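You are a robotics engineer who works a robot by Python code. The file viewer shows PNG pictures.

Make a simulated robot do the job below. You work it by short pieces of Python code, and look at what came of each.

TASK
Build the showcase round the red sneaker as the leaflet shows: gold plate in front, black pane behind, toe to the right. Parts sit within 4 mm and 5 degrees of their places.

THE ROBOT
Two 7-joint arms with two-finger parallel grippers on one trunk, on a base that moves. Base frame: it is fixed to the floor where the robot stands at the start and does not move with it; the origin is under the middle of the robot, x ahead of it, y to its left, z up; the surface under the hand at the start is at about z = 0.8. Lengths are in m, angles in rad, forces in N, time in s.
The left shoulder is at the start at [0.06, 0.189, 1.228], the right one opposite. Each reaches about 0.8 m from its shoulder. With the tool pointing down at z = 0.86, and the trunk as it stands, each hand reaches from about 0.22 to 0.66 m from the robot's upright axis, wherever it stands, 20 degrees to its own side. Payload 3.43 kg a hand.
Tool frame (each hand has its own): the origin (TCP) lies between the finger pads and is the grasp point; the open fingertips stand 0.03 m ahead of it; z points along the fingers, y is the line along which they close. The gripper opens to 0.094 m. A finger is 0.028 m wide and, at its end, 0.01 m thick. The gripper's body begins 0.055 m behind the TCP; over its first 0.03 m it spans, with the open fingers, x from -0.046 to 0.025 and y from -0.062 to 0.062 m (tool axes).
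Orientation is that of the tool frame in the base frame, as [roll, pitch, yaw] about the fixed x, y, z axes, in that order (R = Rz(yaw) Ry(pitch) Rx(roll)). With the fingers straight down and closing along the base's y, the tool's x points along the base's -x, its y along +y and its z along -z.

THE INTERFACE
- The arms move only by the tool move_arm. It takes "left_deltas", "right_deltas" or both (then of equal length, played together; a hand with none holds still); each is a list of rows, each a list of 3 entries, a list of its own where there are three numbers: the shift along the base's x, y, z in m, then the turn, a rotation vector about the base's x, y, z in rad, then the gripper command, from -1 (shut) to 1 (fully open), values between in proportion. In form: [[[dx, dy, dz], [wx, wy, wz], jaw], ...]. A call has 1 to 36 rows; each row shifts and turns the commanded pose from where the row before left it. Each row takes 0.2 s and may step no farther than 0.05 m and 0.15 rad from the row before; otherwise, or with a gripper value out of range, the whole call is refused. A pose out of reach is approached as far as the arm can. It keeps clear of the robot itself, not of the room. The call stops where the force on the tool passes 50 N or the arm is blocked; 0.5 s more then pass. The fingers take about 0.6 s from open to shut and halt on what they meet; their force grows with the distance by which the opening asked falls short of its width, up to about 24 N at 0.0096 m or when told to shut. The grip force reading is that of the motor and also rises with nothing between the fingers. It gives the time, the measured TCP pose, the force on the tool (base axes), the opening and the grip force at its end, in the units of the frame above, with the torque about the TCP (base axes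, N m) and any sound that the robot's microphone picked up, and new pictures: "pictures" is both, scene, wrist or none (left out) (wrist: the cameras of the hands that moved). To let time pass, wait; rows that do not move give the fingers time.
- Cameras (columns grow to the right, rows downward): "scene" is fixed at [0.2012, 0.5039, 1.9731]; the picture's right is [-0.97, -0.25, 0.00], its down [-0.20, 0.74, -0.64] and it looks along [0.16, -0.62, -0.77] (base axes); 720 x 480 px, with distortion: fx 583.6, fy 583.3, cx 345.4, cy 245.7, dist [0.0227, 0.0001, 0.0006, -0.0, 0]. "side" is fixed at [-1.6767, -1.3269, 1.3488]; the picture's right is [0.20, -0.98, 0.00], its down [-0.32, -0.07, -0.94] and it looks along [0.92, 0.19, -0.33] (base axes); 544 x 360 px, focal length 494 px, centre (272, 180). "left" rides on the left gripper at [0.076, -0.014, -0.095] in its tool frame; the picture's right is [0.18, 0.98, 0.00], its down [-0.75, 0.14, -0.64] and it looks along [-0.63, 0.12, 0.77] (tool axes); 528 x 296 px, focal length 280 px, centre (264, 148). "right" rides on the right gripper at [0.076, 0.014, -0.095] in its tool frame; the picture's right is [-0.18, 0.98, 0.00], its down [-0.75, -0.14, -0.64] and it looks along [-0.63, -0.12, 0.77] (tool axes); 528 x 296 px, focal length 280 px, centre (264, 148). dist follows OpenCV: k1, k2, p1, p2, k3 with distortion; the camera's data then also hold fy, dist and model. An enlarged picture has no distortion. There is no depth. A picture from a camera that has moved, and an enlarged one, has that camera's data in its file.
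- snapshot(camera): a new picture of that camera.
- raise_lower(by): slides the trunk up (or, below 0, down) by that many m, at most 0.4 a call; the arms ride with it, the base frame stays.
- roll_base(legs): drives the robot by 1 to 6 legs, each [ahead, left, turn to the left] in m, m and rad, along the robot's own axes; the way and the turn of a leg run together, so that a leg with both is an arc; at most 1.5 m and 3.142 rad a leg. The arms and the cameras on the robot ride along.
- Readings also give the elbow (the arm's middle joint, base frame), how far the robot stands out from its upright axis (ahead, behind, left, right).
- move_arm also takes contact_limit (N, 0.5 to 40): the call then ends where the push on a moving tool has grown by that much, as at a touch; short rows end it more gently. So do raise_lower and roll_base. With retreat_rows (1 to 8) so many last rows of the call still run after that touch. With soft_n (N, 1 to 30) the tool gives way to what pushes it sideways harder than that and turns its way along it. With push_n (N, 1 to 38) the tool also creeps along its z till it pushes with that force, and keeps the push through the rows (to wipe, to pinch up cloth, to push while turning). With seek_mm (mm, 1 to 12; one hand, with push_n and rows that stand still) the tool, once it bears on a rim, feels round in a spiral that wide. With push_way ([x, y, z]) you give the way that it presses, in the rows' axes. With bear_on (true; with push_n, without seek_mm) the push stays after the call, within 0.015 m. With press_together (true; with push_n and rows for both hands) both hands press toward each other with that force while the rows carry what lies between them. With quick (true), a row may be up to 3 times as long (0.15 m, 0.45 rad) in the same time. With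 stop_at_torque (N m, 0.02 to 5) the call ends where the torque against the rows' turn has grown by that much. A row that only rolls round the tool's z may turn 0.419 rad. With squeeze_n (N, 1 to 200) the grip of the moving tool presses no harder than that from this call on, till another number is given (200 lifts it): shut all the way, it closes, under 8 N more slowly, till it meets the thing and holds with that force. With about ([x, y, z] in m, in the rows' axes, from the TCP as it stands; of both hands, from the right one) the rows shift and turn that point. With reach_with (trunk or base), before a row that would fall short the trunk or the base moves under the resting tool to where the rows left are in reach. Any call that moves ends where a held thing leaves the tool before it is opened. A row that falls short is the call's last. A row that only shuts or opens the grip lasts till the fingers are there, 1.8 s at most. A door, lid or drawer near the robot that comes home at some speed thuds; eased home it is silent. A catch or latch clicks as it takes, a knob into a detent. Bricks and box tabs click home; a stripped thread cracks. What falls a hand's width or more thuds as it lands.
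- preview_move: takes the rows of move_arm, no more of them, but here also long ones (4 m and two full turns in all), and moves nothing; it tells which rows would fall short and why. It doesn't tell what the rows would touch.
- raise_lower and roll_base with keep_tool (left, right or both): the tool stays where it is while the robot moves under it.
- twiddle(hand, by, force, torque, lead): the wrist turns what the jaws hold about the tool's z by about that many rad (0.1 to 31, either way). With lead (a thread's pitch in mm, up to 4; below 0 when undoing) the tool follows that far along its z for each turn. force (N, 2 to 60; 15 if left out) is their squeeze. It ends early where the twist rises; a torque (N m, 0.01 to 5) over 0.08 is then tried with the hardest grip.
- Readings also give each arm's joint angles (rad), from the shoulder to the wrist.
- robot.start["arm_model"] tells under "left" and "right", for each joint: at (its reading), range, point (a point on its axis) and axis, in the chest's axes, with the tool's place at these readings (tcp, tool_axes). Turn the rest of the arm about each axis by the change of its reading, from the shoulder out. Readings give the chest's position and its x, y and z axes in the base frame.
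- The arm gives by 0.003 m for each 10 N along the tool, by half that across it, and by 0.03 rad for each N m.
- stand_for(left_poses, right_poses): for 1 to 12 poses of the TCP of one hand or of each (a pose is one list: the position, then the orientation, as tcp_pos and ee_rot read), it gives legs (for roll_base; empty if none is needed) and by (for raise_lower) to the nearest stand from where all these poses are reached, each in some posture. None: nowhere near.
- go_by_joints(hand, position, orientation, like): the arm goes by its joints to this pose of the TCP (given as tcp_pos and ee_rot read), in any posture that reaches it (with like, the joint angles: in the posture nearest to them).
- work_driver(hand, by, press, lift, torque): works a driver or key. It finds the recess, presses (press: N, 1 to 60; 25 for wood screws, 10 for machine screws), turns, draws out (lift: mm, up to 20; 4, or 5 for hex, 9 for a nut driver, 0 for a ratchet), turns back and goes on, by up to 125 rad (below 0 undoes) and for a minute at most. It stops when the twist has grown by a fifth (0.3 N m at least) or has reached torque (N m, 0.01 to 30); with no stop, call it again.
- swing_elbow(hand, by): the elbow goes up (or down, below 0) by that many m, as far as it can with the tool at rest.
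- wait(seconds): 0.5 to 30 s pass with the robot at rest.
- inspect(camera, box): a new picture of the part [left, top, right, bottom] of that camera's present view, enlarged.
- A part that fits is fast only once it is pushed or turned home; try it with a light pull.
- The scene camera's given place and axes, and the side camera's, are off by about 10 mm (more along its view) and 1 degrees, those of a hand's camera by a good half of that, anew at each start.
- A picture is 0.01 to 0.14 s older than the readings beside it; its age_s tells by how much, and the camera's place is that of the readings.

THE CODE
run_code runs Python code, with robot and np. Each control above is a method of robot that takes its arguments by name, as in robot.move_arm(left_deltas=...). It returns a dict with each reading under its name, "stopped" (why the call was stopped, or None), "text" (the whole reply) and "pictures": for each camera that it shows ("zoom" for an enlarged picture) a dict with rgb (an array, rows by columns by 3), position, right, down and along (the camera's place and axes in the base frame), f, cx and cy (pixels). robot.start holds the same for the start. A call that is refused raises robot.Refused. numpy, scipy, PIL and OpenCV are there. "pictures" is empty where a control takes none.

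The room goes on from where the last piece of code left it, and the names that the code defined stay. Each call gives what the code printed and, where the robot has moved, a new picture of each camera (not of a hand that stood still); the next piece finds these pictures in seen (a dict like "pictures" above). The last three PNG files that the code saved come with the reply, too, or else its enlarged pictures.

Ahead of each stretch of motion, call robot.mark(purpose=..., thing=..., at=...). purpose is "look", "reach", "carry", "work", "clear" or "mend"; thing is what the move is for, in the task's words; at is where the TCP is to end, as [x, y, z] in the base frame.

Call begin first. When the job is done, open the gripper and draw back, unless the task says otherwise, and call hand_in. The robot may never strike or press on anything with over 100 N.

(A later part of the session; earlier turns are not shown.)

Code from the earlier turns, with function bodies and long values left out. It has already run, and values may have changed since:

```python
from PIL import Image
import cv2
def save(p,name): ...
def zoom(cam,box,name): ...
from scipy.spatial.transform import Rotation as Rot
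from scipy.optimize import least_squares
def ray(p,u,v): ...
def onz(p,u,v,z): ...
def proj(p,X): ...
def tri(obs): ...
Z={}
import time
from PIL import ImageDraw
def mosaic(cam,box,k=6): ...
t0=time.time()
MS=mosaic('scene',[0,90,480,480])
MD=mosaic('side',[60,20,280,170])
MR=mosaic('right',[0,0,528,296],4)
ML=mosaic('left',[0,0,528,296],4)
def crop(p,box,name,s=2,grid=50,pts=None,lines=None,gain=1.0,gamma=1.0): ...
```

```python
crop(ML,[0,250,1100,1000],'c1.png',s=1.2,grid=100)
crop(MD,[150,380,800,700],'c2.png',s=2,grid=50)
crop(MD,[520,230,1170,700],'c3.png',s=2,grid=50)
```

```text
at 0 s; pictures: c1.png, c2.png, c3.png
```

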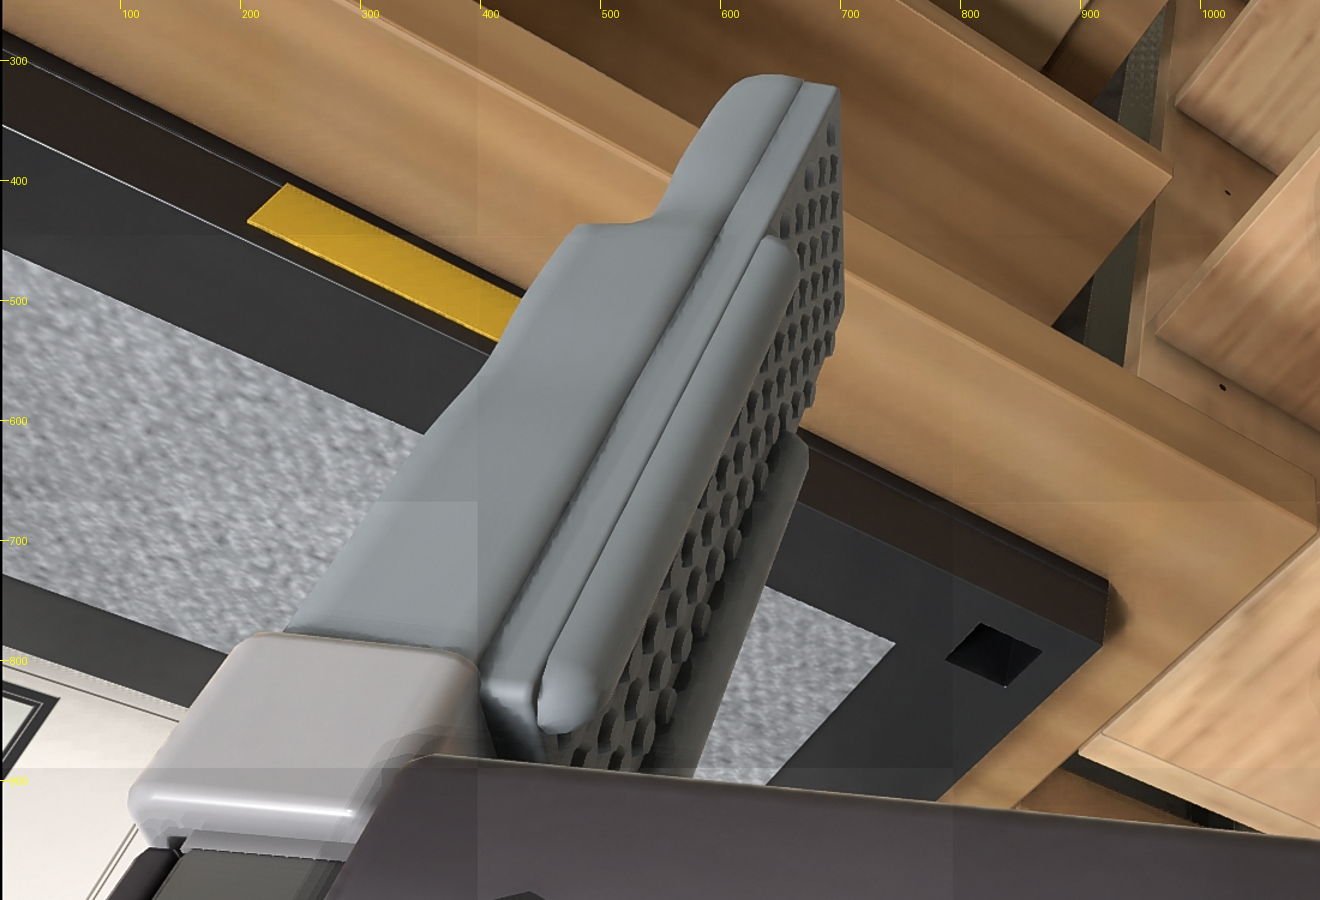

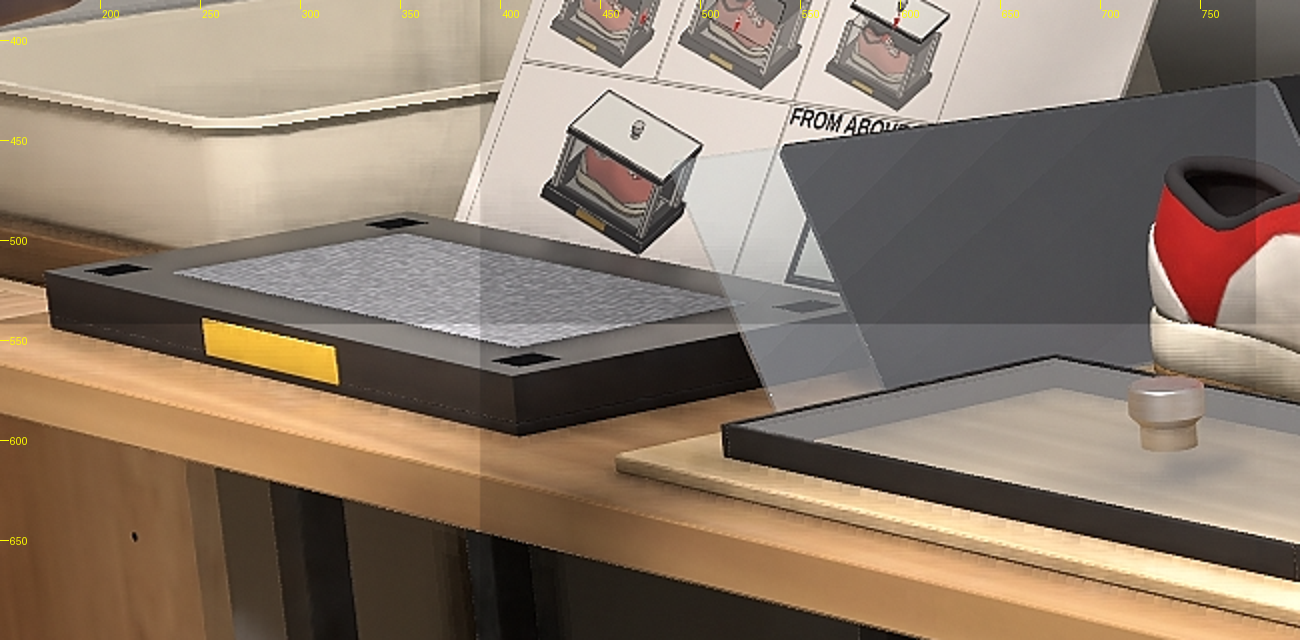

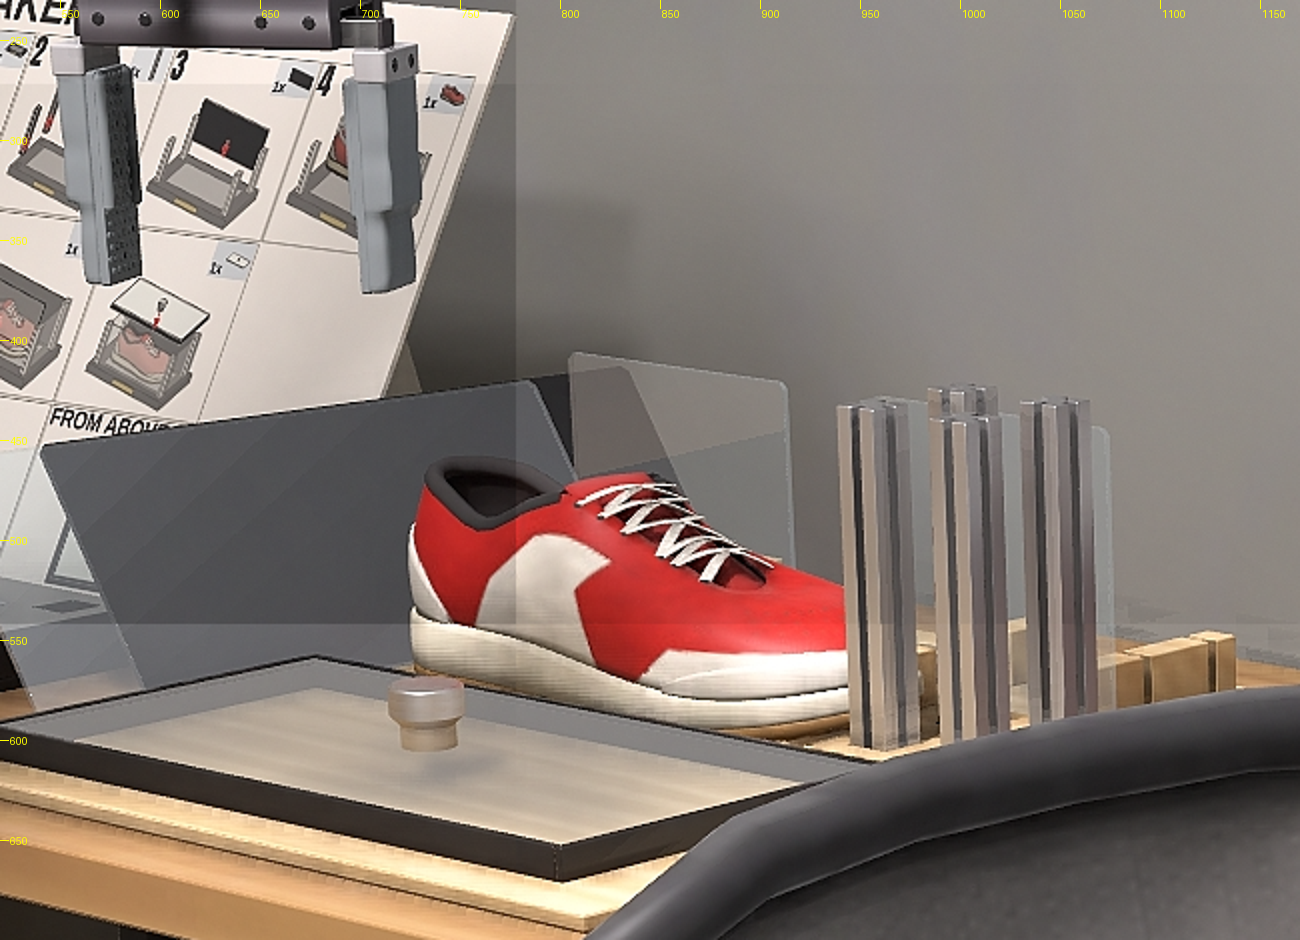

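```python
def Rz(a): return Rot.from_euler('z',a).as_matrix()
def RPY(e): return Rot.from_euler('xyz',e).as_matrix()
IM={}   # name -> picture dict (with cam, optional st (station), T (tool pose))
def toolpose(r,h): return np.array(r[h+'_tcp_pos'],float),RPY(r[h+'_ee_rot'])
MR['T']=toolpose(robot.start,'right');ML['T']=toolpose(robot.start,'left')
IM.update(MS=MS,MD=MD,MR=MR,ML=ML)
PAR={}  # name -> [value, prior mean, prior sigma]
def addp(n,v,s=None):
    v=np.atleast_1d(np.array(v,float)); PAR[n]=[v.copy(),v.copy(),np.ones_like(v)*(1.0 if s is None else s)]
for c,(st,sr) in dict(scene=(0.01,0.0175),side=(0.01,0.0175),left=(0.004,0.008),right=(0.004,0.008)).items():
    addp('ct_'+c,[0,0,0],st);addp('cr_'+c,[0,0,0],sr)
def getP(): return {k:v[0] for k,v in PAR.items()}
def corr(p,P=None):
    P=P or getP();c=p['cam']
    A=np.stack([p['right'],p['down'],p['along']],1)
    U,_,Vt=np.linalg.svd(A);A=U@Vt
    pos=p['position']+A@P['ct_'+c];A=A@Rot.from_rotvec(P['cr_'+c]).as_matrix()
    if p.get('st') is not None and 'st_'+p['st'] in P:
        s=P['st_'+p['st']];c0=np.array([0.5,-0.2,0.85]);Rm=Rz(s[3]);pos=c0+Rm@(pos-c0)+s[:3];A=Rm@A
    q=dict(p);q.update(position=pos,right=A[:,0],down=A[:,1],along=A[:,2]);return q
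TH=-0.49
addp('zt',0.8,0.02);addp('base',[0.686,-0.004,TH],1);addp('bdim',[0.095,0.175,0.025],0.05);addp('sock',[0.075,0.155,0.011],0.05);addp('mat',[0.055,0.13],0.05)
addp('lid',[0.47,-0.425,TH],1);addp('ldim',[0.085,0.168,0.02,0.045],0.05)
addp('board',[0.5,-0.45,TH],1);addp('zb',0.006,0.01)
addp('hold',[0.54,-0.63,TH],1);addp('hdim',[0.027,0.027,0.13],0.05)
addp('tipw',[0.011,0.03,0.047],[0.004,0.001,0.001])
SG=dict(FL=(-1,1),FR=(-1,-1),BL=(1,1),BR=(1,-1))
def fr(o,x,y,z): return np.array([o[0]+np.cos(o[2])*x-np.sin(o[2])*y,o[1]+np.sin(o[2])*x+np.cos(o[2])*y,z])
def model(P):
    M={};zt=P['zt'][0];b=P['base'];d=P['bdim'];s=P['sock'];m=P['mat'];l=P['lid'];ld=P['ldim'];h=P['hold'];hd=P['hdim']
    for k,(a,c) in SG.items():
        M['b'+k]=fr(b,a*d[0],c*d[1],zt+d[2]);M['bb'+k]=fr(b,a*d[0],c*d[1],zt)
        M['m'+k]=fr(b,a*m[0],c*m[1],zt+d[2]+0.0007)
        M['s'+k]=fr(b,a*s[0],c*s[1],zt+d[2])
        for k2,(a2,c2) in SG.items(): M['s'+k+k2]=fr(b,a*s[0]+a2*s[2],c*s[1]+c2*s[2],zt+d[2])
        M['l'+k]=fr(l,a*ld[0],c*ld[1],zt+ld[2]);M['lb'+k]=fr(l,a*ld[0],c*ld[1],zt+P['zb'][0])
        M['p'+k]=fr(h,a*hd[0],c*hd[1],zt+hd[2])
    M['knob']=fr(l,0,0,zt+ld[3])
    for k,v in P.items():
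        if k.startswith('X_'): M[k[2:]]=v
        if k.startswith('T_'): M[k[2:]]=np.array([v[0],v[1],zt])
        if k.startswith('B_'): M[k[2:]]=np.array([v[0],v[1],zt+P['zb'][0]])
    return M
OBS=[]
def obs(im,off,s,d,sig=1.5):
    for n,(x,y) in d.items(): OBS.append((im,n,off[0]+x/s,off[1]+y/s,sig))
obs('MS',(1100,150),0.8,dict(lBR=(825,366),lFR=(1060,513),lFL=(640,891),lBL=(397,713),knob=(737,579),bdFR=(1138,516),tFR=(1213,533),pBL=(675,155),pBR=(736,110),pFR=(803,149),pFL=(741,195)),2)
obs('MS',(1100,150),0.8,dict(e2TR=(637,120),e1TR=(402,286),e1TL=(210,418),kTF=(325,785),cTF=(395,855)),5)
obs('MS',(450,1150),0.9,dict(bBR=(813,51),bBL=(109,600),bFL=(391,924),bbFL=(409,950),sBRBR=(806,83),sBRFR=(837,109),sBRFL=(803,137),sBRBL=(772,111),sBLBR=(199,562),sBLFR=(226,594),sBLFL=(183,629),sBLBL=(155,597),sFLBR=(414,802),sFLFR=(445,839),sFLFL=(400,878),sFLBL=(369,841),mBR=(778,162),mBL=(263,571),mFL=(444,770)),1.5)
obs('MR',(450,0),0.9,dict(lFR=(222,112),lBL=(916,674),knob=(647,489),bdFL=(1267,330)),2)
obs('ML',(0,250),1.2,dict(bFL=(1103,645),bbFL=(1108,580),mFL=(895,643),sFLFR=(984,623),sFLFL=(1042,652),sFLBL=(1005,687),sFLBR=(946,659),gTR=(247,221),gBR=(287,183),tFL=(1318,530)),1.5)
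obs('MD',(150,380),2,dict(bFL=(46,272),bFR=(516,376),bBL=(411,212),bbFL=(50,327),bbFR=(519,435),gTR=(337,347),gBR=(339,385),sFL=(119,270),sBL=(397,223),sFR=(526,359),sBR=(808,306),mFL=(173,273),mFR=(517,346),mBR=(748,304),lFL=(722,425),lBL=(1055,355),bdFL=(616,457),knob=(1166,384)),1.5)
obs('MD',(150,380),2,dict(cTF=(672,160)),4)
obs('MD',(520,230),2,dict(lFR=(557,845),lbFR=(560,881),bdFR=(585,918),pFL=(871,403),pBL=(962,388),pFR=(965,419),pBR=(1055,401),e1TL=(569,351),e1TR=(787,382),e2TR=(1110,428),kTF=(41,445)),1.5)
obs('MD',(0,0),1,dict(tFL=(100,552)),2)
for n in ['e2TR','e1TR','e1TL','kTF','cTF','gTR','gBR']: addp('X_'+n,[0.6,-0.4,0.9],1)
for n in ['tFR','tFL']: addp('T_'+n,[0.5,-0.2],1)
for n in ['bdFR','bdFL']: addp('B_'+n,[0.5,-0.2],1)
TOBS=[]  # (image, hand pose, sx, sy, u, v, sig): finger tip inner corners
def solve(verbose=True,fix=()):
    keys=[k for k in PAR if k not in fix];sz=[len(PAR[k][0]) for k in keys];ix=np.cumsum([0]+sz)
    x0=np.concatenate([PAR[k][0] for k in keys]);mu=np.concatenate([PAR[k][1] for k in keys]);sg=np.concatenate([PAR[k][2] for k in keys])
    def res(x,raw=False):
        P=getP();P.update({k:x[ix[i]:ix[i+1]] for i,k in enumerate(keys)});M=model(P)
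        C={n:corr(IM[n],P) for n in set([o[0] for o in OBS]+[o[0] for o in TOBS])}
        r=[]
        for im,n,u,v,s in OBS: r.append((proj(C[im],M[n])[0]-[u,v])/(1 if raw else s))
        for im,T,sx,sy,u,v,s in TOBS:
            w=P['tipw'];r.append((proj(C[im],T[0]+T[1]@np.array([sx*w[0],sy*w[2],w[1]]))[0]-[u,v])/(1 if raw else s))
        if raw: return r
        return np.concatenate(r+[(x-mu)/sg])
    s=least_squares(res,x0,loss='soft_l1',f_scale=2.0,x_scale=np.minimum(sg,0.01))
    cov=np.linalg.inv(s.jac.T@s.jac);sd=np.sqrt(np.diag(cov))
    for i,k in enumerate(keys):
        PAR[k][0]=s.x[ix[i]:ix[i+1]]
        if verbose: print(k,PAR[k][0],'+-',sd[ix[i]:ix[i+1]])
    r=res(s.x,True)
    print('rms',np.sqrt(np.mean(np.square(r))),[(o[0],o[1] if isinstance(o[1],str) else 'tip',np.round(e,1).tolist()) for o,e in zip(OBS+TOBS,r) if np.linalg.norm(e)>2.5*o[-1]])
solve()
```

```text
ct_scene [ 0.0001 -0.0004  0.0001] +- [0.0065 0.006  0.0054]
cr_scene [ 0.0007 -0.0105  0.0004] +- [0.0038 0.0045 0.0036]
ct_side [-0.0022  0.0076 -0.0032] +- [0.0083 0.0067 0.0089]
cr_side [-0.0043 -0.0075  0.0015] +- [0.0029 0.0033 0.0029]
ct_left [-0.001  -0.0013 -0.0027] +- [0.0034 0.0033 0.0035]
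cr_left [0.0001 0.0014 0.0052] +- [0.0065 0.0071 0.0052]
ct_right [0.002  0.002  0.0024] +- [0.0033 0.0034 0.0033]
cr_right [-0.0023  0.0013  0.0011] +- [0.0062 0.0057 0.0049]
zt [0.8054] +- [0.0038]
base [ 0.6981  0.0002 -0.4828] +- [0.0041 0.0036 0.0037]
bdim [0.0943 0.1776 0.0255] +- [0.0005 0.0008 0.0006]
sock [0.0722 0.155  0.01  ] +- [0.0004 0.0007 0.0001]
mat [0.0599 0.1298] +- [0.0004 0.0006]
lid [ 0.4826 -0.4206 -0.4635] +- [0.0037 0.0035 0.004 ]
ldim [0.0862 0.1683 0.0215 0.0455] +- [0.0006 0.0008 0.0011 0.0013]
board [ 0.5  -0.45 -0.49] +- [1. 1. 1.]
zb [0.0059] +- [0.0014]
hold [ 0.5383 -0.6293 -0.4705] +- [0.004  0.0039 0.013 ]
hdim [0.0249 0.0251 0.1537] +- [0.0005 0.0005 0.0016]
tipw [0.011 0.03  0.047] +- [0.004 0.001 0.001]
X_e2TR [ 0.6095 -0.6673  0.9379] +- [0.0047 0.0042 0.0039]
X_e1TR [ 0.6912 -0.504   0.9383] +- [0.0046 0.004  0.0038]
X_e1TL [ 0.7521 -0.3848  0.9386] +- [0.0046 0.004  0.0038]
X_kTF [ 0.6211 -0.1979  0.9138] +- [0.0042 0.0037 0.0037]
X_cTF [ 0.5756 -0.1689  0.9129] +- [0.0042 0.0041 0.0045]
X_gTR [0.5925 0.0008 0.826 ] +- [0.0037 0.0037 0.0036]
X_gBR [0.5921 0.001  0.8103] +- [0.0038 0.0037 0.0037]
T_tFR [ 0.2474 -0.5585] +- [0.0039 0.004 ]
T_tFL [0.6651 0.2581] +- [0.0043 0.004 ]
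B_bdFR [ 0.2898 -0.5563] +- [0.0038 0.0037]
B_bdFL [ 0.4815 -0.1828] +- [0.0039 0.0037]
rms 0.9211501009979733 []
at 0 s; pictures: none, as the robot has not moved
```

```python
def tips(T,w=0.011,y=0.047,z=0.03): return [T[0]+T[1]@np.array([sx*w,sy*y,z]) for sx in(1,-1) for sy in(1,-1)]
Tr=MR['T'];Tl=ML['T']
for n,T in [('MR',Tr),('ML',Tl),('MD',Tr),('MS',Tr)]: print(n,proj(corr(IM[n]),tips(T)))
crop(MR,[450,200,1650,700],'c1.png',s=1.1,grid=100,pts=proj(corr(MR),tips(Tr)))
crop(ML,[500,250,1700,750],'c2.png',s=1.1,grid=100,pts=proj(corr(ML),tips(Tl)))
crop(MD,[540,300,760,400],'c3a.png',s=5,grid=20,pts=proj(corr(MD),tips(Tr)))
crop(MS,[2300,640,2520,780],'c3b.png',s=5,grid=20,pts=proj(corr(MS),tips(Tr)))
def stack(names,out,horiz=False):
    ims=[Image.open(n) for n in names]
    if horiz:
        o=Image.new('RGB',(sum(i.width for i in ims),max(i.height for i in ims)));x=0
        for i in ims:o.paste(i,(x,0));x+=i.width
    else:
        o=Image.new('RGB',(max(i.width for i in ims),sum(i.height for i in ims)));y=0
        for i in ims:o.paste(i,(0,y));y+=i.height
    o.save(out)
import os
stack(['c3a.png','c3b.png'],'c3.png');os.remove('c3a.png');os.remove('c3b.png')
M=model(getP());d=M['tFL']-M['tFR'];TH=np.arctan2(d[1],d[0])-np.pi/2;print(TH)
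def tf(X): return (Rz(-TH)@np.array(X).T).T
def ft(X): return (Rz(TH)@np.array(X).T).T
for k in M:
    if len(k)<=4 : print(k,tf(M[k]))
```

```text
MR [[1399.6433  266.2367]
 [ 649.3555  395.7343]
 [1397.9329  424.4425]
 [ 714.4568  531.1855]]
ML [[1437.3344  436.8044]
 [ 709.038   318.8519]
 [1376.709   565.0101]
 [ 711.5181  467.6774]]
MD [[581.4646 380.7949]
 [704.4227 384.6742]
 [594.3601 376.3421]
 [716.2626 380.1454]]
MS [[2433.4504  725.9748]
 [2481.2564  554.3309]
 [2375.1907  715.0698]
 [2425.3488  544.3733]]
-0.47284052940536636
bFL [0.529  0.4966 0.8309]
bbFL [0.529  0.4966 0.8054]
mFL [0.5628 0.4485 0.8316]
sFL [0.5508 0.4738 0.8309]
lFL [0.5335 0.0128 0.8268]
lbFL [0.5335 0.0128 0.8113]
pFL [ 0.7409 -0.29    0.9591]
bFR [0.5254 0.1414 0.8309]
bbFR [0.5254 0.1414 0.8054]
mFR [0.5602 0.1888 0.8316]
sFR [0.5477 0.1638 0.8309]
lFR [ 0.5366 -0.3238  0.8268]
lbFR [ 0.5366 -0.3238  0.8113]
pFR [ 0.741  -0.3402  0.9591]
bBL [0.7175 0.4947 0.8309]
bbBL [0.7175 0.4947 0.8054]
mBL [0.6827 0.4473 0.8316]
sBL [0.6952 0.4724 0.8309]
lBL [0.7059 0.0144 0.8268]
lbBL [0.7059 0.0144 0.8113]
pBL [ 0.7906 -0.2899  0.9591]
bBR [0.7139 0.1396 0.8309]
bbBR [0.7139 0.1396 0.8054]
mBR [0.6801 0.1876 0.8316]
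sBR [0.6921 0.1624 0.8309]
lBR [ 0.709  -0.3222  0.8268]
lbBR [ 0.709  -0.3222  0.8113]
pBR [ 0.7908 -0.3401  0.9591]
knob [ 0.6213 -0.1547  0.8509]
e2TR [ 0.8465 -0.3165  0.9379]
e1TR [ 0.8449 -0.1339  0.9383]
e1TL [ 0.8448 -0.0001  0.9386]
kTF [0.6431 0.1067 0.9138]
cTF [0.5893 0.1117 0.9129]
gTR [0.5272 0.2705 0.826 ]
gBR [0.5266 0.2705 0.8103]
tFR [ 0.4746 -0.3845  0.8054]
tFL [0.4746 0.5327 0.8054]
bdFR [ 0.5113 -0.3633  0.8113]
bdFL [0.5119 0.0565 0.8113]
at 0 s; pictures: c1.png, c2.png, c3.png
```

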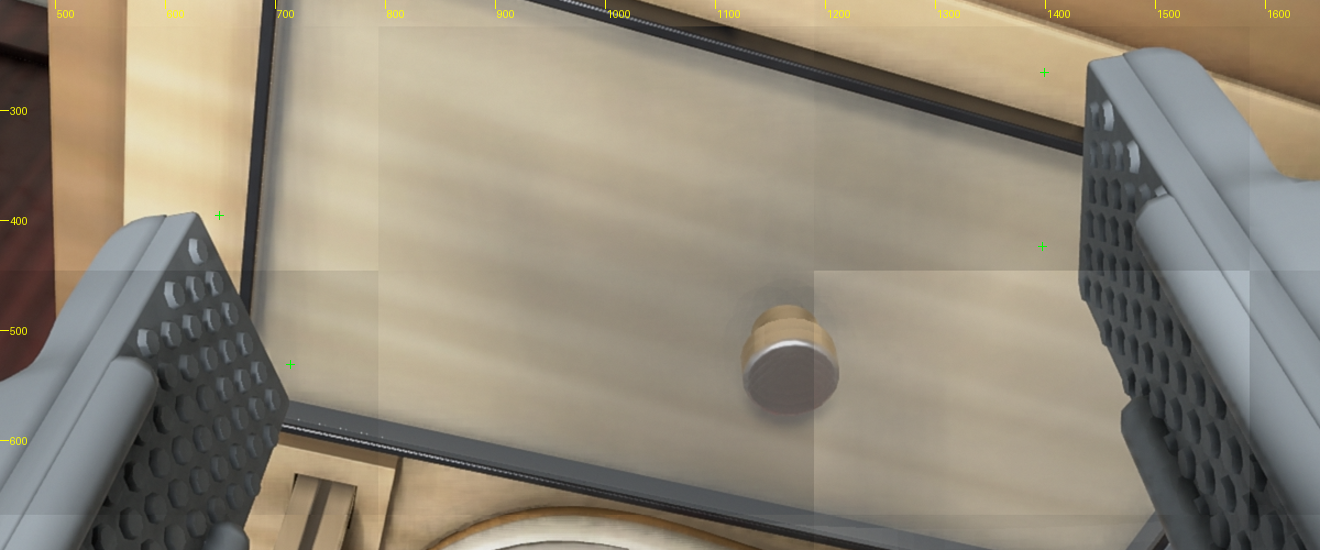

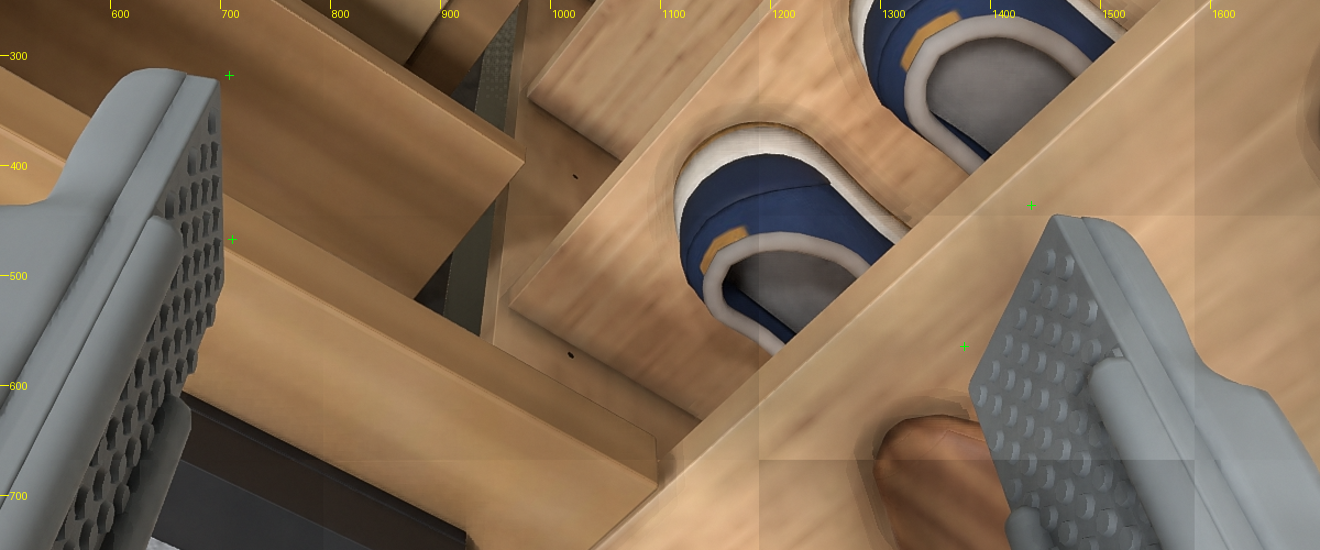

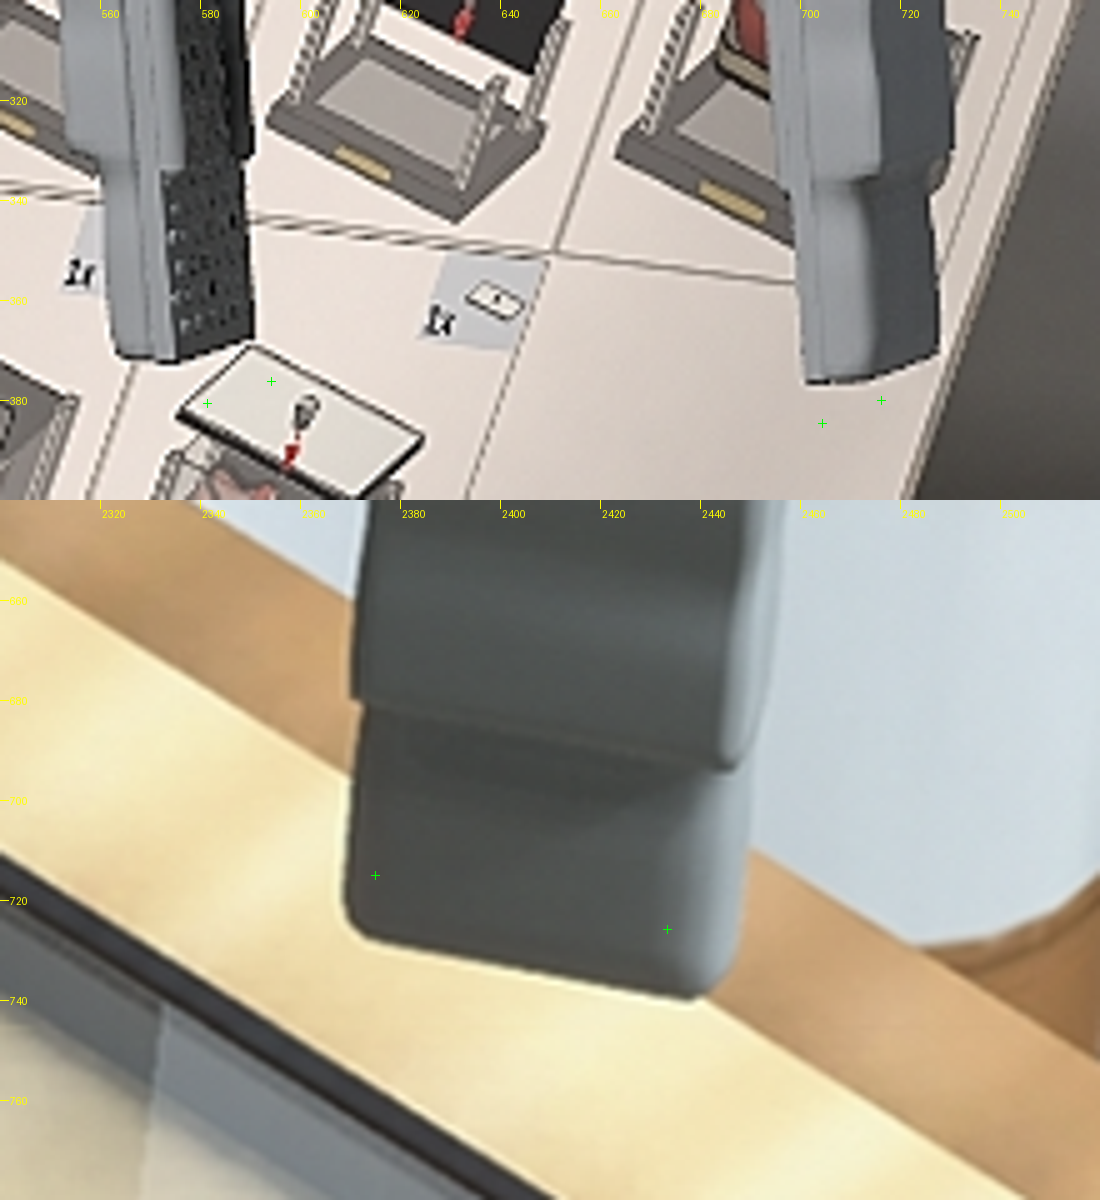

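```python
addp('tipw',[0.014,0.03,0.048],[0.0005,0.0007,0.001])
def tobs(im,T,off,s,d,sig=3):
    for (sx,sy),(x,y) in d.items(): TOBS.append((im,T,sx,sy,off[0]+x/s,off[1]+y/s,sig))
tobs('MR',Tr,(450,200),1.1,{(1,1):(1089,61),(-1,1):(1080,297),(1,-1):(196,212),(-1,-1):(290,402)},3)
tobs('ML',Tl,(500,250),1.1,{(1,1):(1052,214),(-1,1):(968,386),(1,-1):(220,78),(-1,-1):(224,278)},3)
tobs('MD',Tr,(540,300),5,{(1,1):(178,363),(-1,1):(255,340),(1,-1):(806,384)},1)
tobs('MS',Tr,(2300,640),5,{(-1,1.19):(343,436),(1,1.19):(735,505)},4)
solve()
M=model(getP());d=M['tFL']-M['tFR'];TH=np.arctan2(d[1],d[0])-np.pi/2;print(TH)
for k in ['sFL','sFR','sBL','sBR','pFL','pFR','pBL','pBR','knob','e2TR','e1TR','e1TL','kTF','cTF','tFR','tFL']: print(k,tf(M[k]))
```

```text
ct_scene [-0.0035 -0.0002  0.0037] +- [0.0051 0.0043 0.0033]
cr_scene [-0.0007 -0.0092 -0.0021] +- [0.003  0.0036 0.0025]
ct_side [ 0.0028  0.0141 -0.001 ] +- [0.0051 0.005  0.0072]
cr_side [-0.0036 -0.0087  0.0005] +- [0.0025 0.0025 0.0025]
ct_left [-0.0016 -0.0039 -0.0019] +- [0.001  0.0009 0.0012]
cr_left [0.002  0.0039 0.0051] +- [0.0051 0.006  0.003 ]
ct_right [ 0.0002 -0.0015  0.0078] +- [0.0005 0.0008 0.0011]
cr_right [-0.0063  0.0036 -0.0033] +- [0.0037 0.0031 0.003 ]
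zt [0.7993] +- [0.0015]
base [ 0.6999 -0.0001 -0.4814] +- [0.0018 0.0012 0.0027]
bdim [0.0943 0.1778 0.0257] +- [0.0004 0.0005 0.0006]
sock [0.0722 0.1552 0.01  ] +- [0.0003 0.0004 0.0001]
mat [0.0599 0.1299] +- [0.0004 0.0004]
lid [ 0.4846 -0.4219 -0.4615] +- [0.0011 0.0008 0.003 ]
ldim [0.0862 0.1687 0.0218 0.0457] +- [0.0005 0.0006 0.0011 0.0013]
board [ 0.5  -0.45 -0.49] +- [1. 1. 1.]
zb [0.0063] +- [0.0013]
hold [ 0.5409 -0.6304 -0.4686] +- [0.0012 0.0012 0.0127]
hdim [0.0249 0.0251 0.1542] +- [0.0004 0.0005 0.0015]
tipw [0.0138 0.0297 0.048 ] +- [0.0002 0.0007 0.0003]
X_e2TR [ 0.6122 -0.6683  0.9323] +- [0.0026 0.0018 0.0019]
X_e1TR [ 0.6937 -0.5047  0.9327] +- [0.0024 0.0018 0.0019]
X_e1TL [ 0.7545 -0.3853  0.933 ] +- [0.0024 0.0018 0.0019]
X_kTF [ 0.6232 -0.1985  0.908 ] +- [0.0022 0.0015 0.0017]
X_cTF [ 0.5777 -0.1696  0.9072] +- [0.0024 0.0024 0.0031]
X_gTR [ 0.5926 -0.001   0.8208] +- [0.0015 0.0015 0.0016]
X_gBR [ 0.592  -0.0008  0.805 ] +- [0.0016 0.0016 0.0016]
T_tFR [ 0.2493 -0.5608] +- [0.0015 0.0019]
T_tFL [0.6663 0.2588] +- [0.0021 0.0017]
B_bdFR [ 0.2917 -0.558 ] +- [0.0014 0.0013]
B_bdFL [ 0.4819 -0.1844] +- [0.0017 0.0015]
rms 1.1623623548145747 [('MR', 'tip', [-0.3, -8.0])]
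-0.4706294940482578
sFL [0.5534 0.4732 0.825 ]
sFR [0.55   0.1629 0.825 ]
sBL [0.6977 0.4716 0.825 ]
sBR [0.6944 0.1613 0.825 ]
pFL [ 0.743  -0.2915  0.9535]
pFR [ 0.7431 -0.3417  0.9535]
pBL [ 0.7928 -0.2914  0.9535]
pBR [ 0.7929 -0.3416  0.9535]
knob [ 0.6233 -0.1563  0.8449]
e2TR [ 0.8487 -0.3181  0.9323]
e1TR [ 0.8472 -0.1352  0.9327]
e1TL [ 0.8472 -0.0013  0.933 ]
kTF [0.6455 0.1057 0.908 ]
cTF [0.5918 0.1108 0.9072]
tFR [ 0.4765 -0.3868  0.7993]
tFL [0.4765 0.5328 0.7993]
at 0 s; pictures: none, as the robot has not moved
```

```python
crop(MS,[1130,680,1830,1300],'c1.png',s=1.8,grid=50,gain=1.6,gamma=0.9)
crop(MD,[460,390,900,620],'c2.png',s=3,grid=50,gain=1.5)
crop(MR,[1300,550,1700,900],'c3.png',s=3,grid=50,gain=1.4)
```

```text
at 0 s; pictures: c1.png, c2.png, c3.png
```

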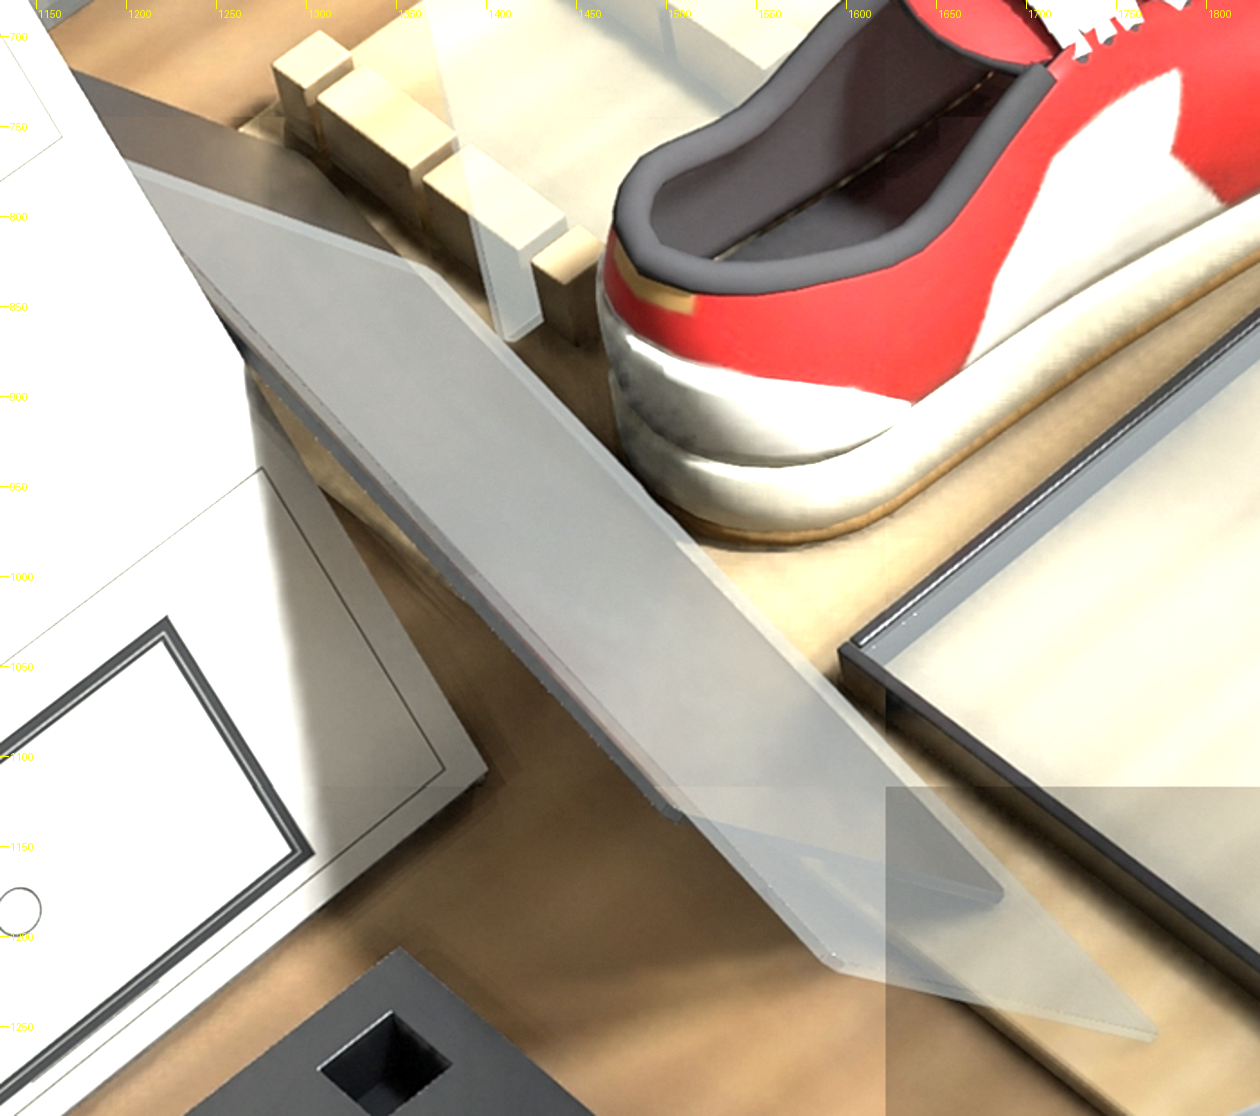

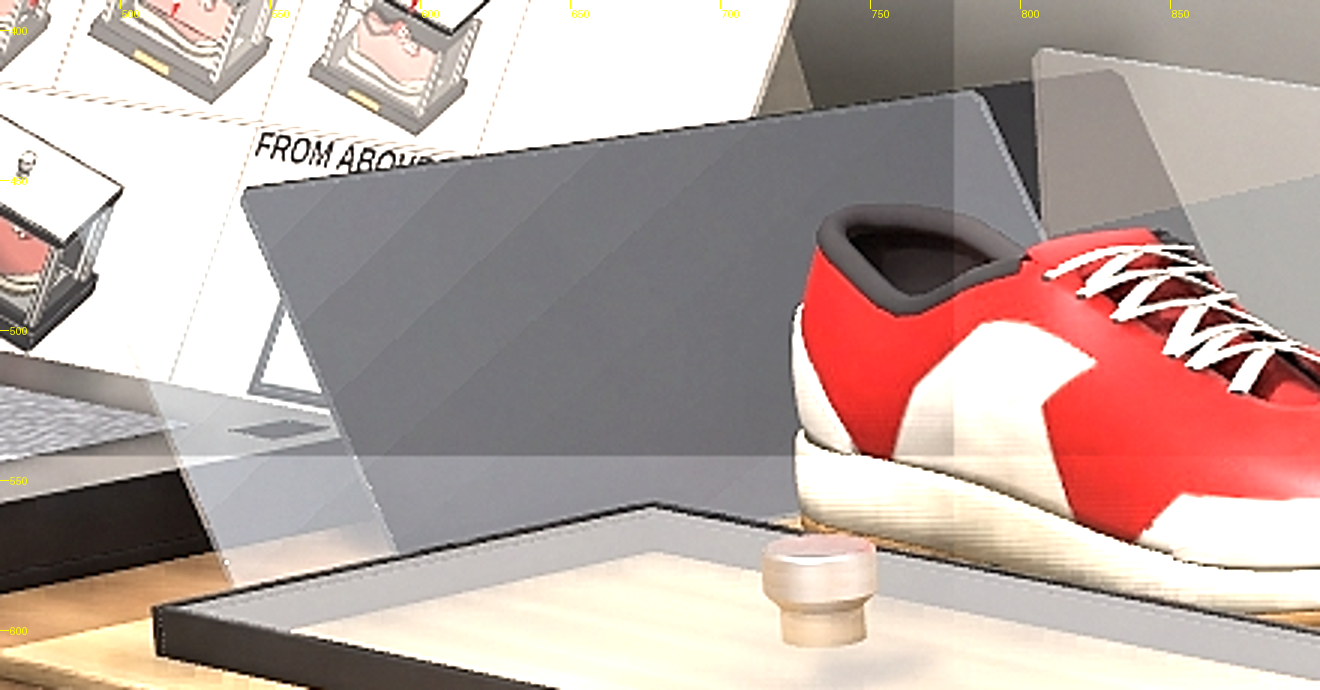

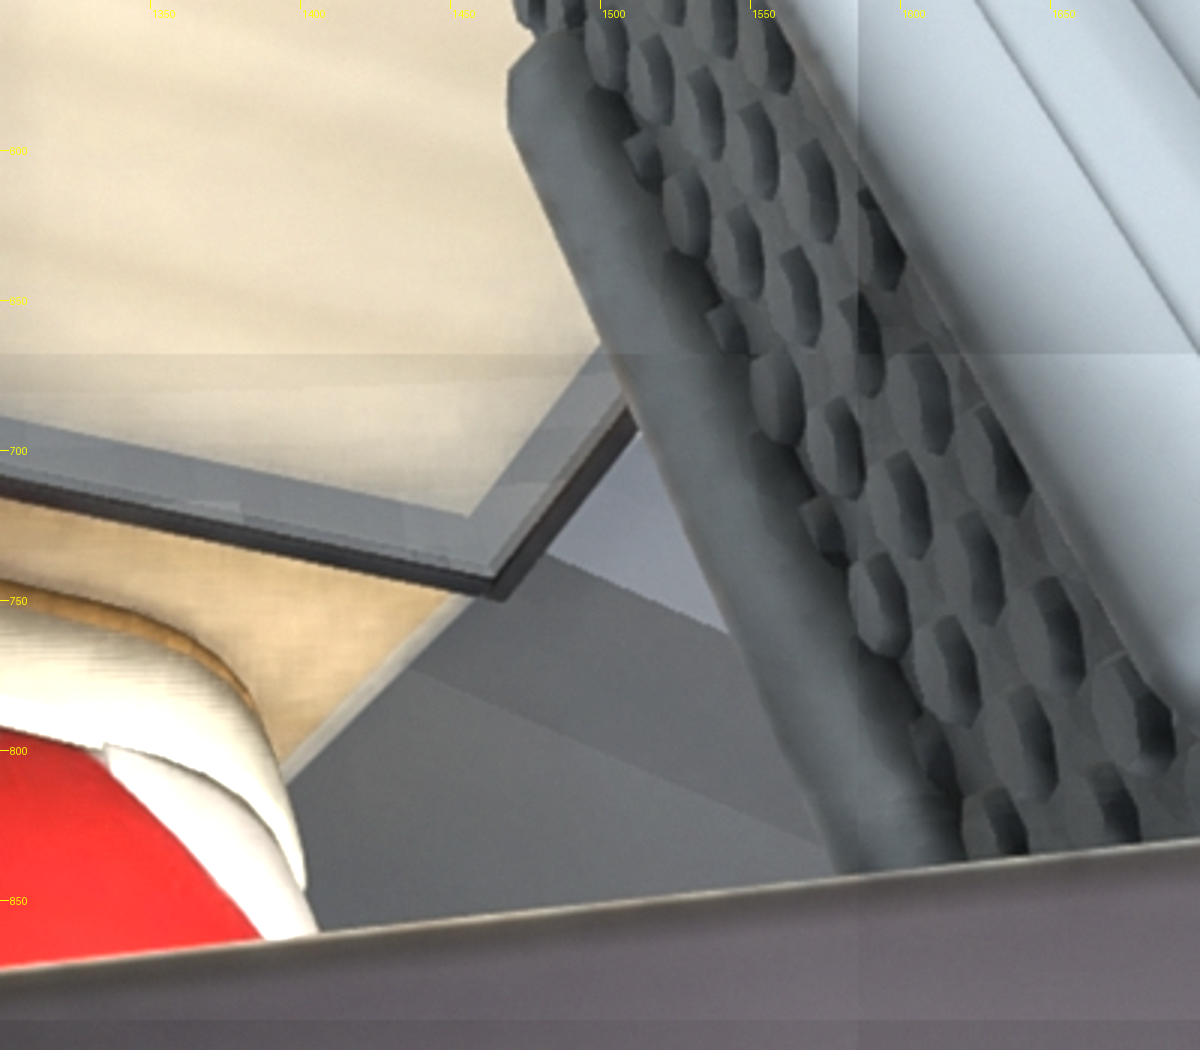

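```python
LOBS=[]
def lobs(im,off,s,L,sig=2):
    for a,b,x,y in L: LOBS.append((im,a,b,off[0]+x/s,off[1]+y/s,sig))
EXTRA=[]
_model0=model
def pane_pts(q,dim):
    # q: bottom-front corner (table axes u,v,z), yaw, lean(toward +v), pitch
    Rm=Rz(TH0+q[3])@Rot.from_euler('x',-q[4]).as_matrix()@Rot.from_euler('y',q[5]).as_matrix()
    o=Rz(TH0)@q[:3]
    return {k:o+Rm@np.array([a*dim[0],0,b*dim[1]]) for k,(a,b) in dict(BF=(0,0),BB=(1,0),TF=(0,1),TB=(1,1)).items()},Rm
TH0=TH
def model(P):
    M=_model0(P)
    for n in ['c','k']:
        pts,_=pane_pts(P['pane_'+n],P['pdim'])
        for k,v in pts.items(): M[n+k]=v
    for f in EXTRA: f(P,M)
    return M
for n in ['X_kTF','X_cTF']: PAR.pop(n,None)
OBS[:]=[o for o in OBS if o[1] not in('kTF','cTF')]
addp('pane_c',[0.59,0.04,0.806,0,0.5,0],[1,1,0.004,1,1,0.01]);addp('pane_k',[0.64,0.04,0.806,0,0.5,0],[1,1,0.004,1,1,0.01]);addp('pdim',[0.3,0.125],0.05)
obs('MS',(1130,680),1.8,dict(cBF=(1163,1038),cTF=(832,964),cBB=(425,265),kBF=(1010,895),kTF=(675,818),kBB=(305,153)),3)
lobs('MS',(1130,680),1.8,[('cTF','cTB',185,252),('cBB','cTB',130,165),('kBB','kTB',75,73),('kTF','kTB',250,358)],2)
obs('MD',(460,390),3,dict(kTF=(237,188),kTB=(1119,68),cTB=(981,88)),1)
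obs('MD',(150,380),2,dict(cTF=(670,160)),2)
lobs('MD',(460,390),3,[('cBF','cTF',232,583),('kBF','kTF',398,553),('kBB','kTB',1190,220)],1)
lobs('MR',(1300,550),3,[('cBF','cBB',282,768),('cBF','cBB',448,595)],2)
def solve(verbose=True,fix=()):
    keys=[k for k in PAR if k not in fix];sz=[len(PAR[k][0]) for k in keys];ix=np.cumsum([0]+sz)
    x0=np.concatenate([PAR[k][0] for k in keys]);mu=np.concatenate([PAR[k][1] for k in keys]);sg=np.concatenate([PAR[k][2] for k in keys])
    ims=set([o[0] for o in OBS+TOBS+LOBS])
    go={n:[o for o in OBS if o[0]==n] for n in ims};gl={n:[o for o in LOBS if o[0]==n] for n in ims};gt={n:[o for o in TOBS if o[0]==n] for n in ims}
    def res(x,raw=False):
        P=getP();P.update({k:x[ix[i]:ix[i+1]] for i,k in enumerate(keys)});M=model(P);r=[];rep=[];w=P['tipw']
        for n in ims:
            C=corr(IM[n],P)
            if go[n]:
                e=proj(C,np.array([M[o[1]] for o in go[n]]))-np.array([o[2:4] for o in go[n]]);r.append((e/np.array([o[4] for o in go[n]])[:,None]).ravel())
                if raw: rep+=[(n,o[1],ee,o[4]) for o,ee in zip(go[n],e)]
            if gt[n]:
                e=proj(C,np.array([o[1][0]+o[1][1]@np.array([o[2]*w[0],o[3]*w[2],w[1]]) for o in gt[n]]))-np.array([o[4:6] for o in gt[n]]);r.append((e/np.array([o[6] for o in gt[n]])[:,None]).ravel())
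                if raw: rep+=[(n,'tip',ee,o[6]) for o,ee in zip(gt[n],e)]
            if gl[n]:
                a=proj(C,np.array([M[o[1]] for o in gl[n]]));b=proj(C,np.array([M[o[2]] for o in gl[n]]));q=np.array([o[3:5] for o in gl[n]])
                d=(b-a)/np.linalg.norm(b-a,axis=1)[:,None];e=d[:,0]*(q-a)[:,1]-d[:,1]*(q-a)[:,0];r.append(e/np.array([o[5] for o in gl[n]]))
                if raw: rep+=[(n,o[1]+'-'+o[2],np.array([ee]),o[5]) for o,ee in zip(gl[n],e)]
        if raw: return rep
        return np.concatenate(r+[(x-mu)/sg])
    s=least_squares(res,x0,loss='soft_l1',f_scale=2.0,x_scale=np.minimum(sg,0.01),max_nfev=40)
    cov=np.linalg.inv(s.jac.T@s.jac);sd=np.sqrt(np.diag(cov))
    for i,k in enumerate(keys):
        PAR[k][0]=s.x[ix[i]:ix[i+1]]
        if verbose is True or (verbose and any(k.startswith(v) for v in verbose)): print(k,PAR[k][0],'+-',sd[ix[i]:ix[i+1]])
    rep=res(s.x,True)
    print('rms',np.sqrt(np.mean(np.square(np.concatenate([r[2] for r in rep])))),[(r[0],r[1],np.round(r[2],1).tolist()) for r in rep if np.linalg.norm(r[2])>2.5*r[3]])
solve(['pane','pdim'])
M=model(getP())
for k in ['cBF','cBB','cTF','cTB','kBF','kBB','kTF','kTB']: print(k,tf(M[k]))
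CS=corr(MS);CD=corr(MD)
print('leaflet TR',tf(tri([(CS,1036,487),(CD,776,236)])[0]),tri([(CS,1036,487),(CD,776,236)])[1])
print('leaflet TL',tf(onz(CS,0,0,1)))
print('leaflet BR',tf(onz(CS,1130+488/1.8,680+770/1.8,0.803)),'BL',tf(onz(CS,450+65/.9,1150+600/.9,0.803)))
crop(MS,[0,400,1500,1900],'c1.png',s=0.8,grid=100)
```

```text
pane_c [ 0.5822  0.0355  0.8079 -0.1361  0.6486 -0.0017] +- [0.0013 0.0013 0.0016 0.0054 0.0094 0.0055]
pane_k [ 0.6349  0.0309  0.8086 -0.1339  0.663  -0.0002] +- [0.0013 0.0013 0.0016 0.0053 0.0087 0.0049]
pdim [0.2997 0.1252] +- [0.0013 0.0013]
rms 1.1426783101686955 [('MR', 'tip', [-0.2, -8.2])]
cBF [0.5822 0.0355 0.8079]
cBB [ 0.8792 -0.0049  0.8083]
cTF [0.5922 0.1105 0.9077]
cTB [0.8892 0.0701 0.9081]
kBF [0.6349 0.0309 0.8086]
kBB [ 0.932  -0.0091  0.8086]
kTF [0.6452 0.1073 0.9073]
kTB [0.9422 0.0673 0.9073]
leaflet TR [0.9015 0.0855 1.065 ] [0.0012592459911611896, 0.001259245991161501]
leaflet TL [1.595  0.1733 1.    ]
leaflet BR [0.7544 0.0846 0.803 ] BL [0.7478 0.5054 0.803 ]
at 0 s; pictures: c1.png
```

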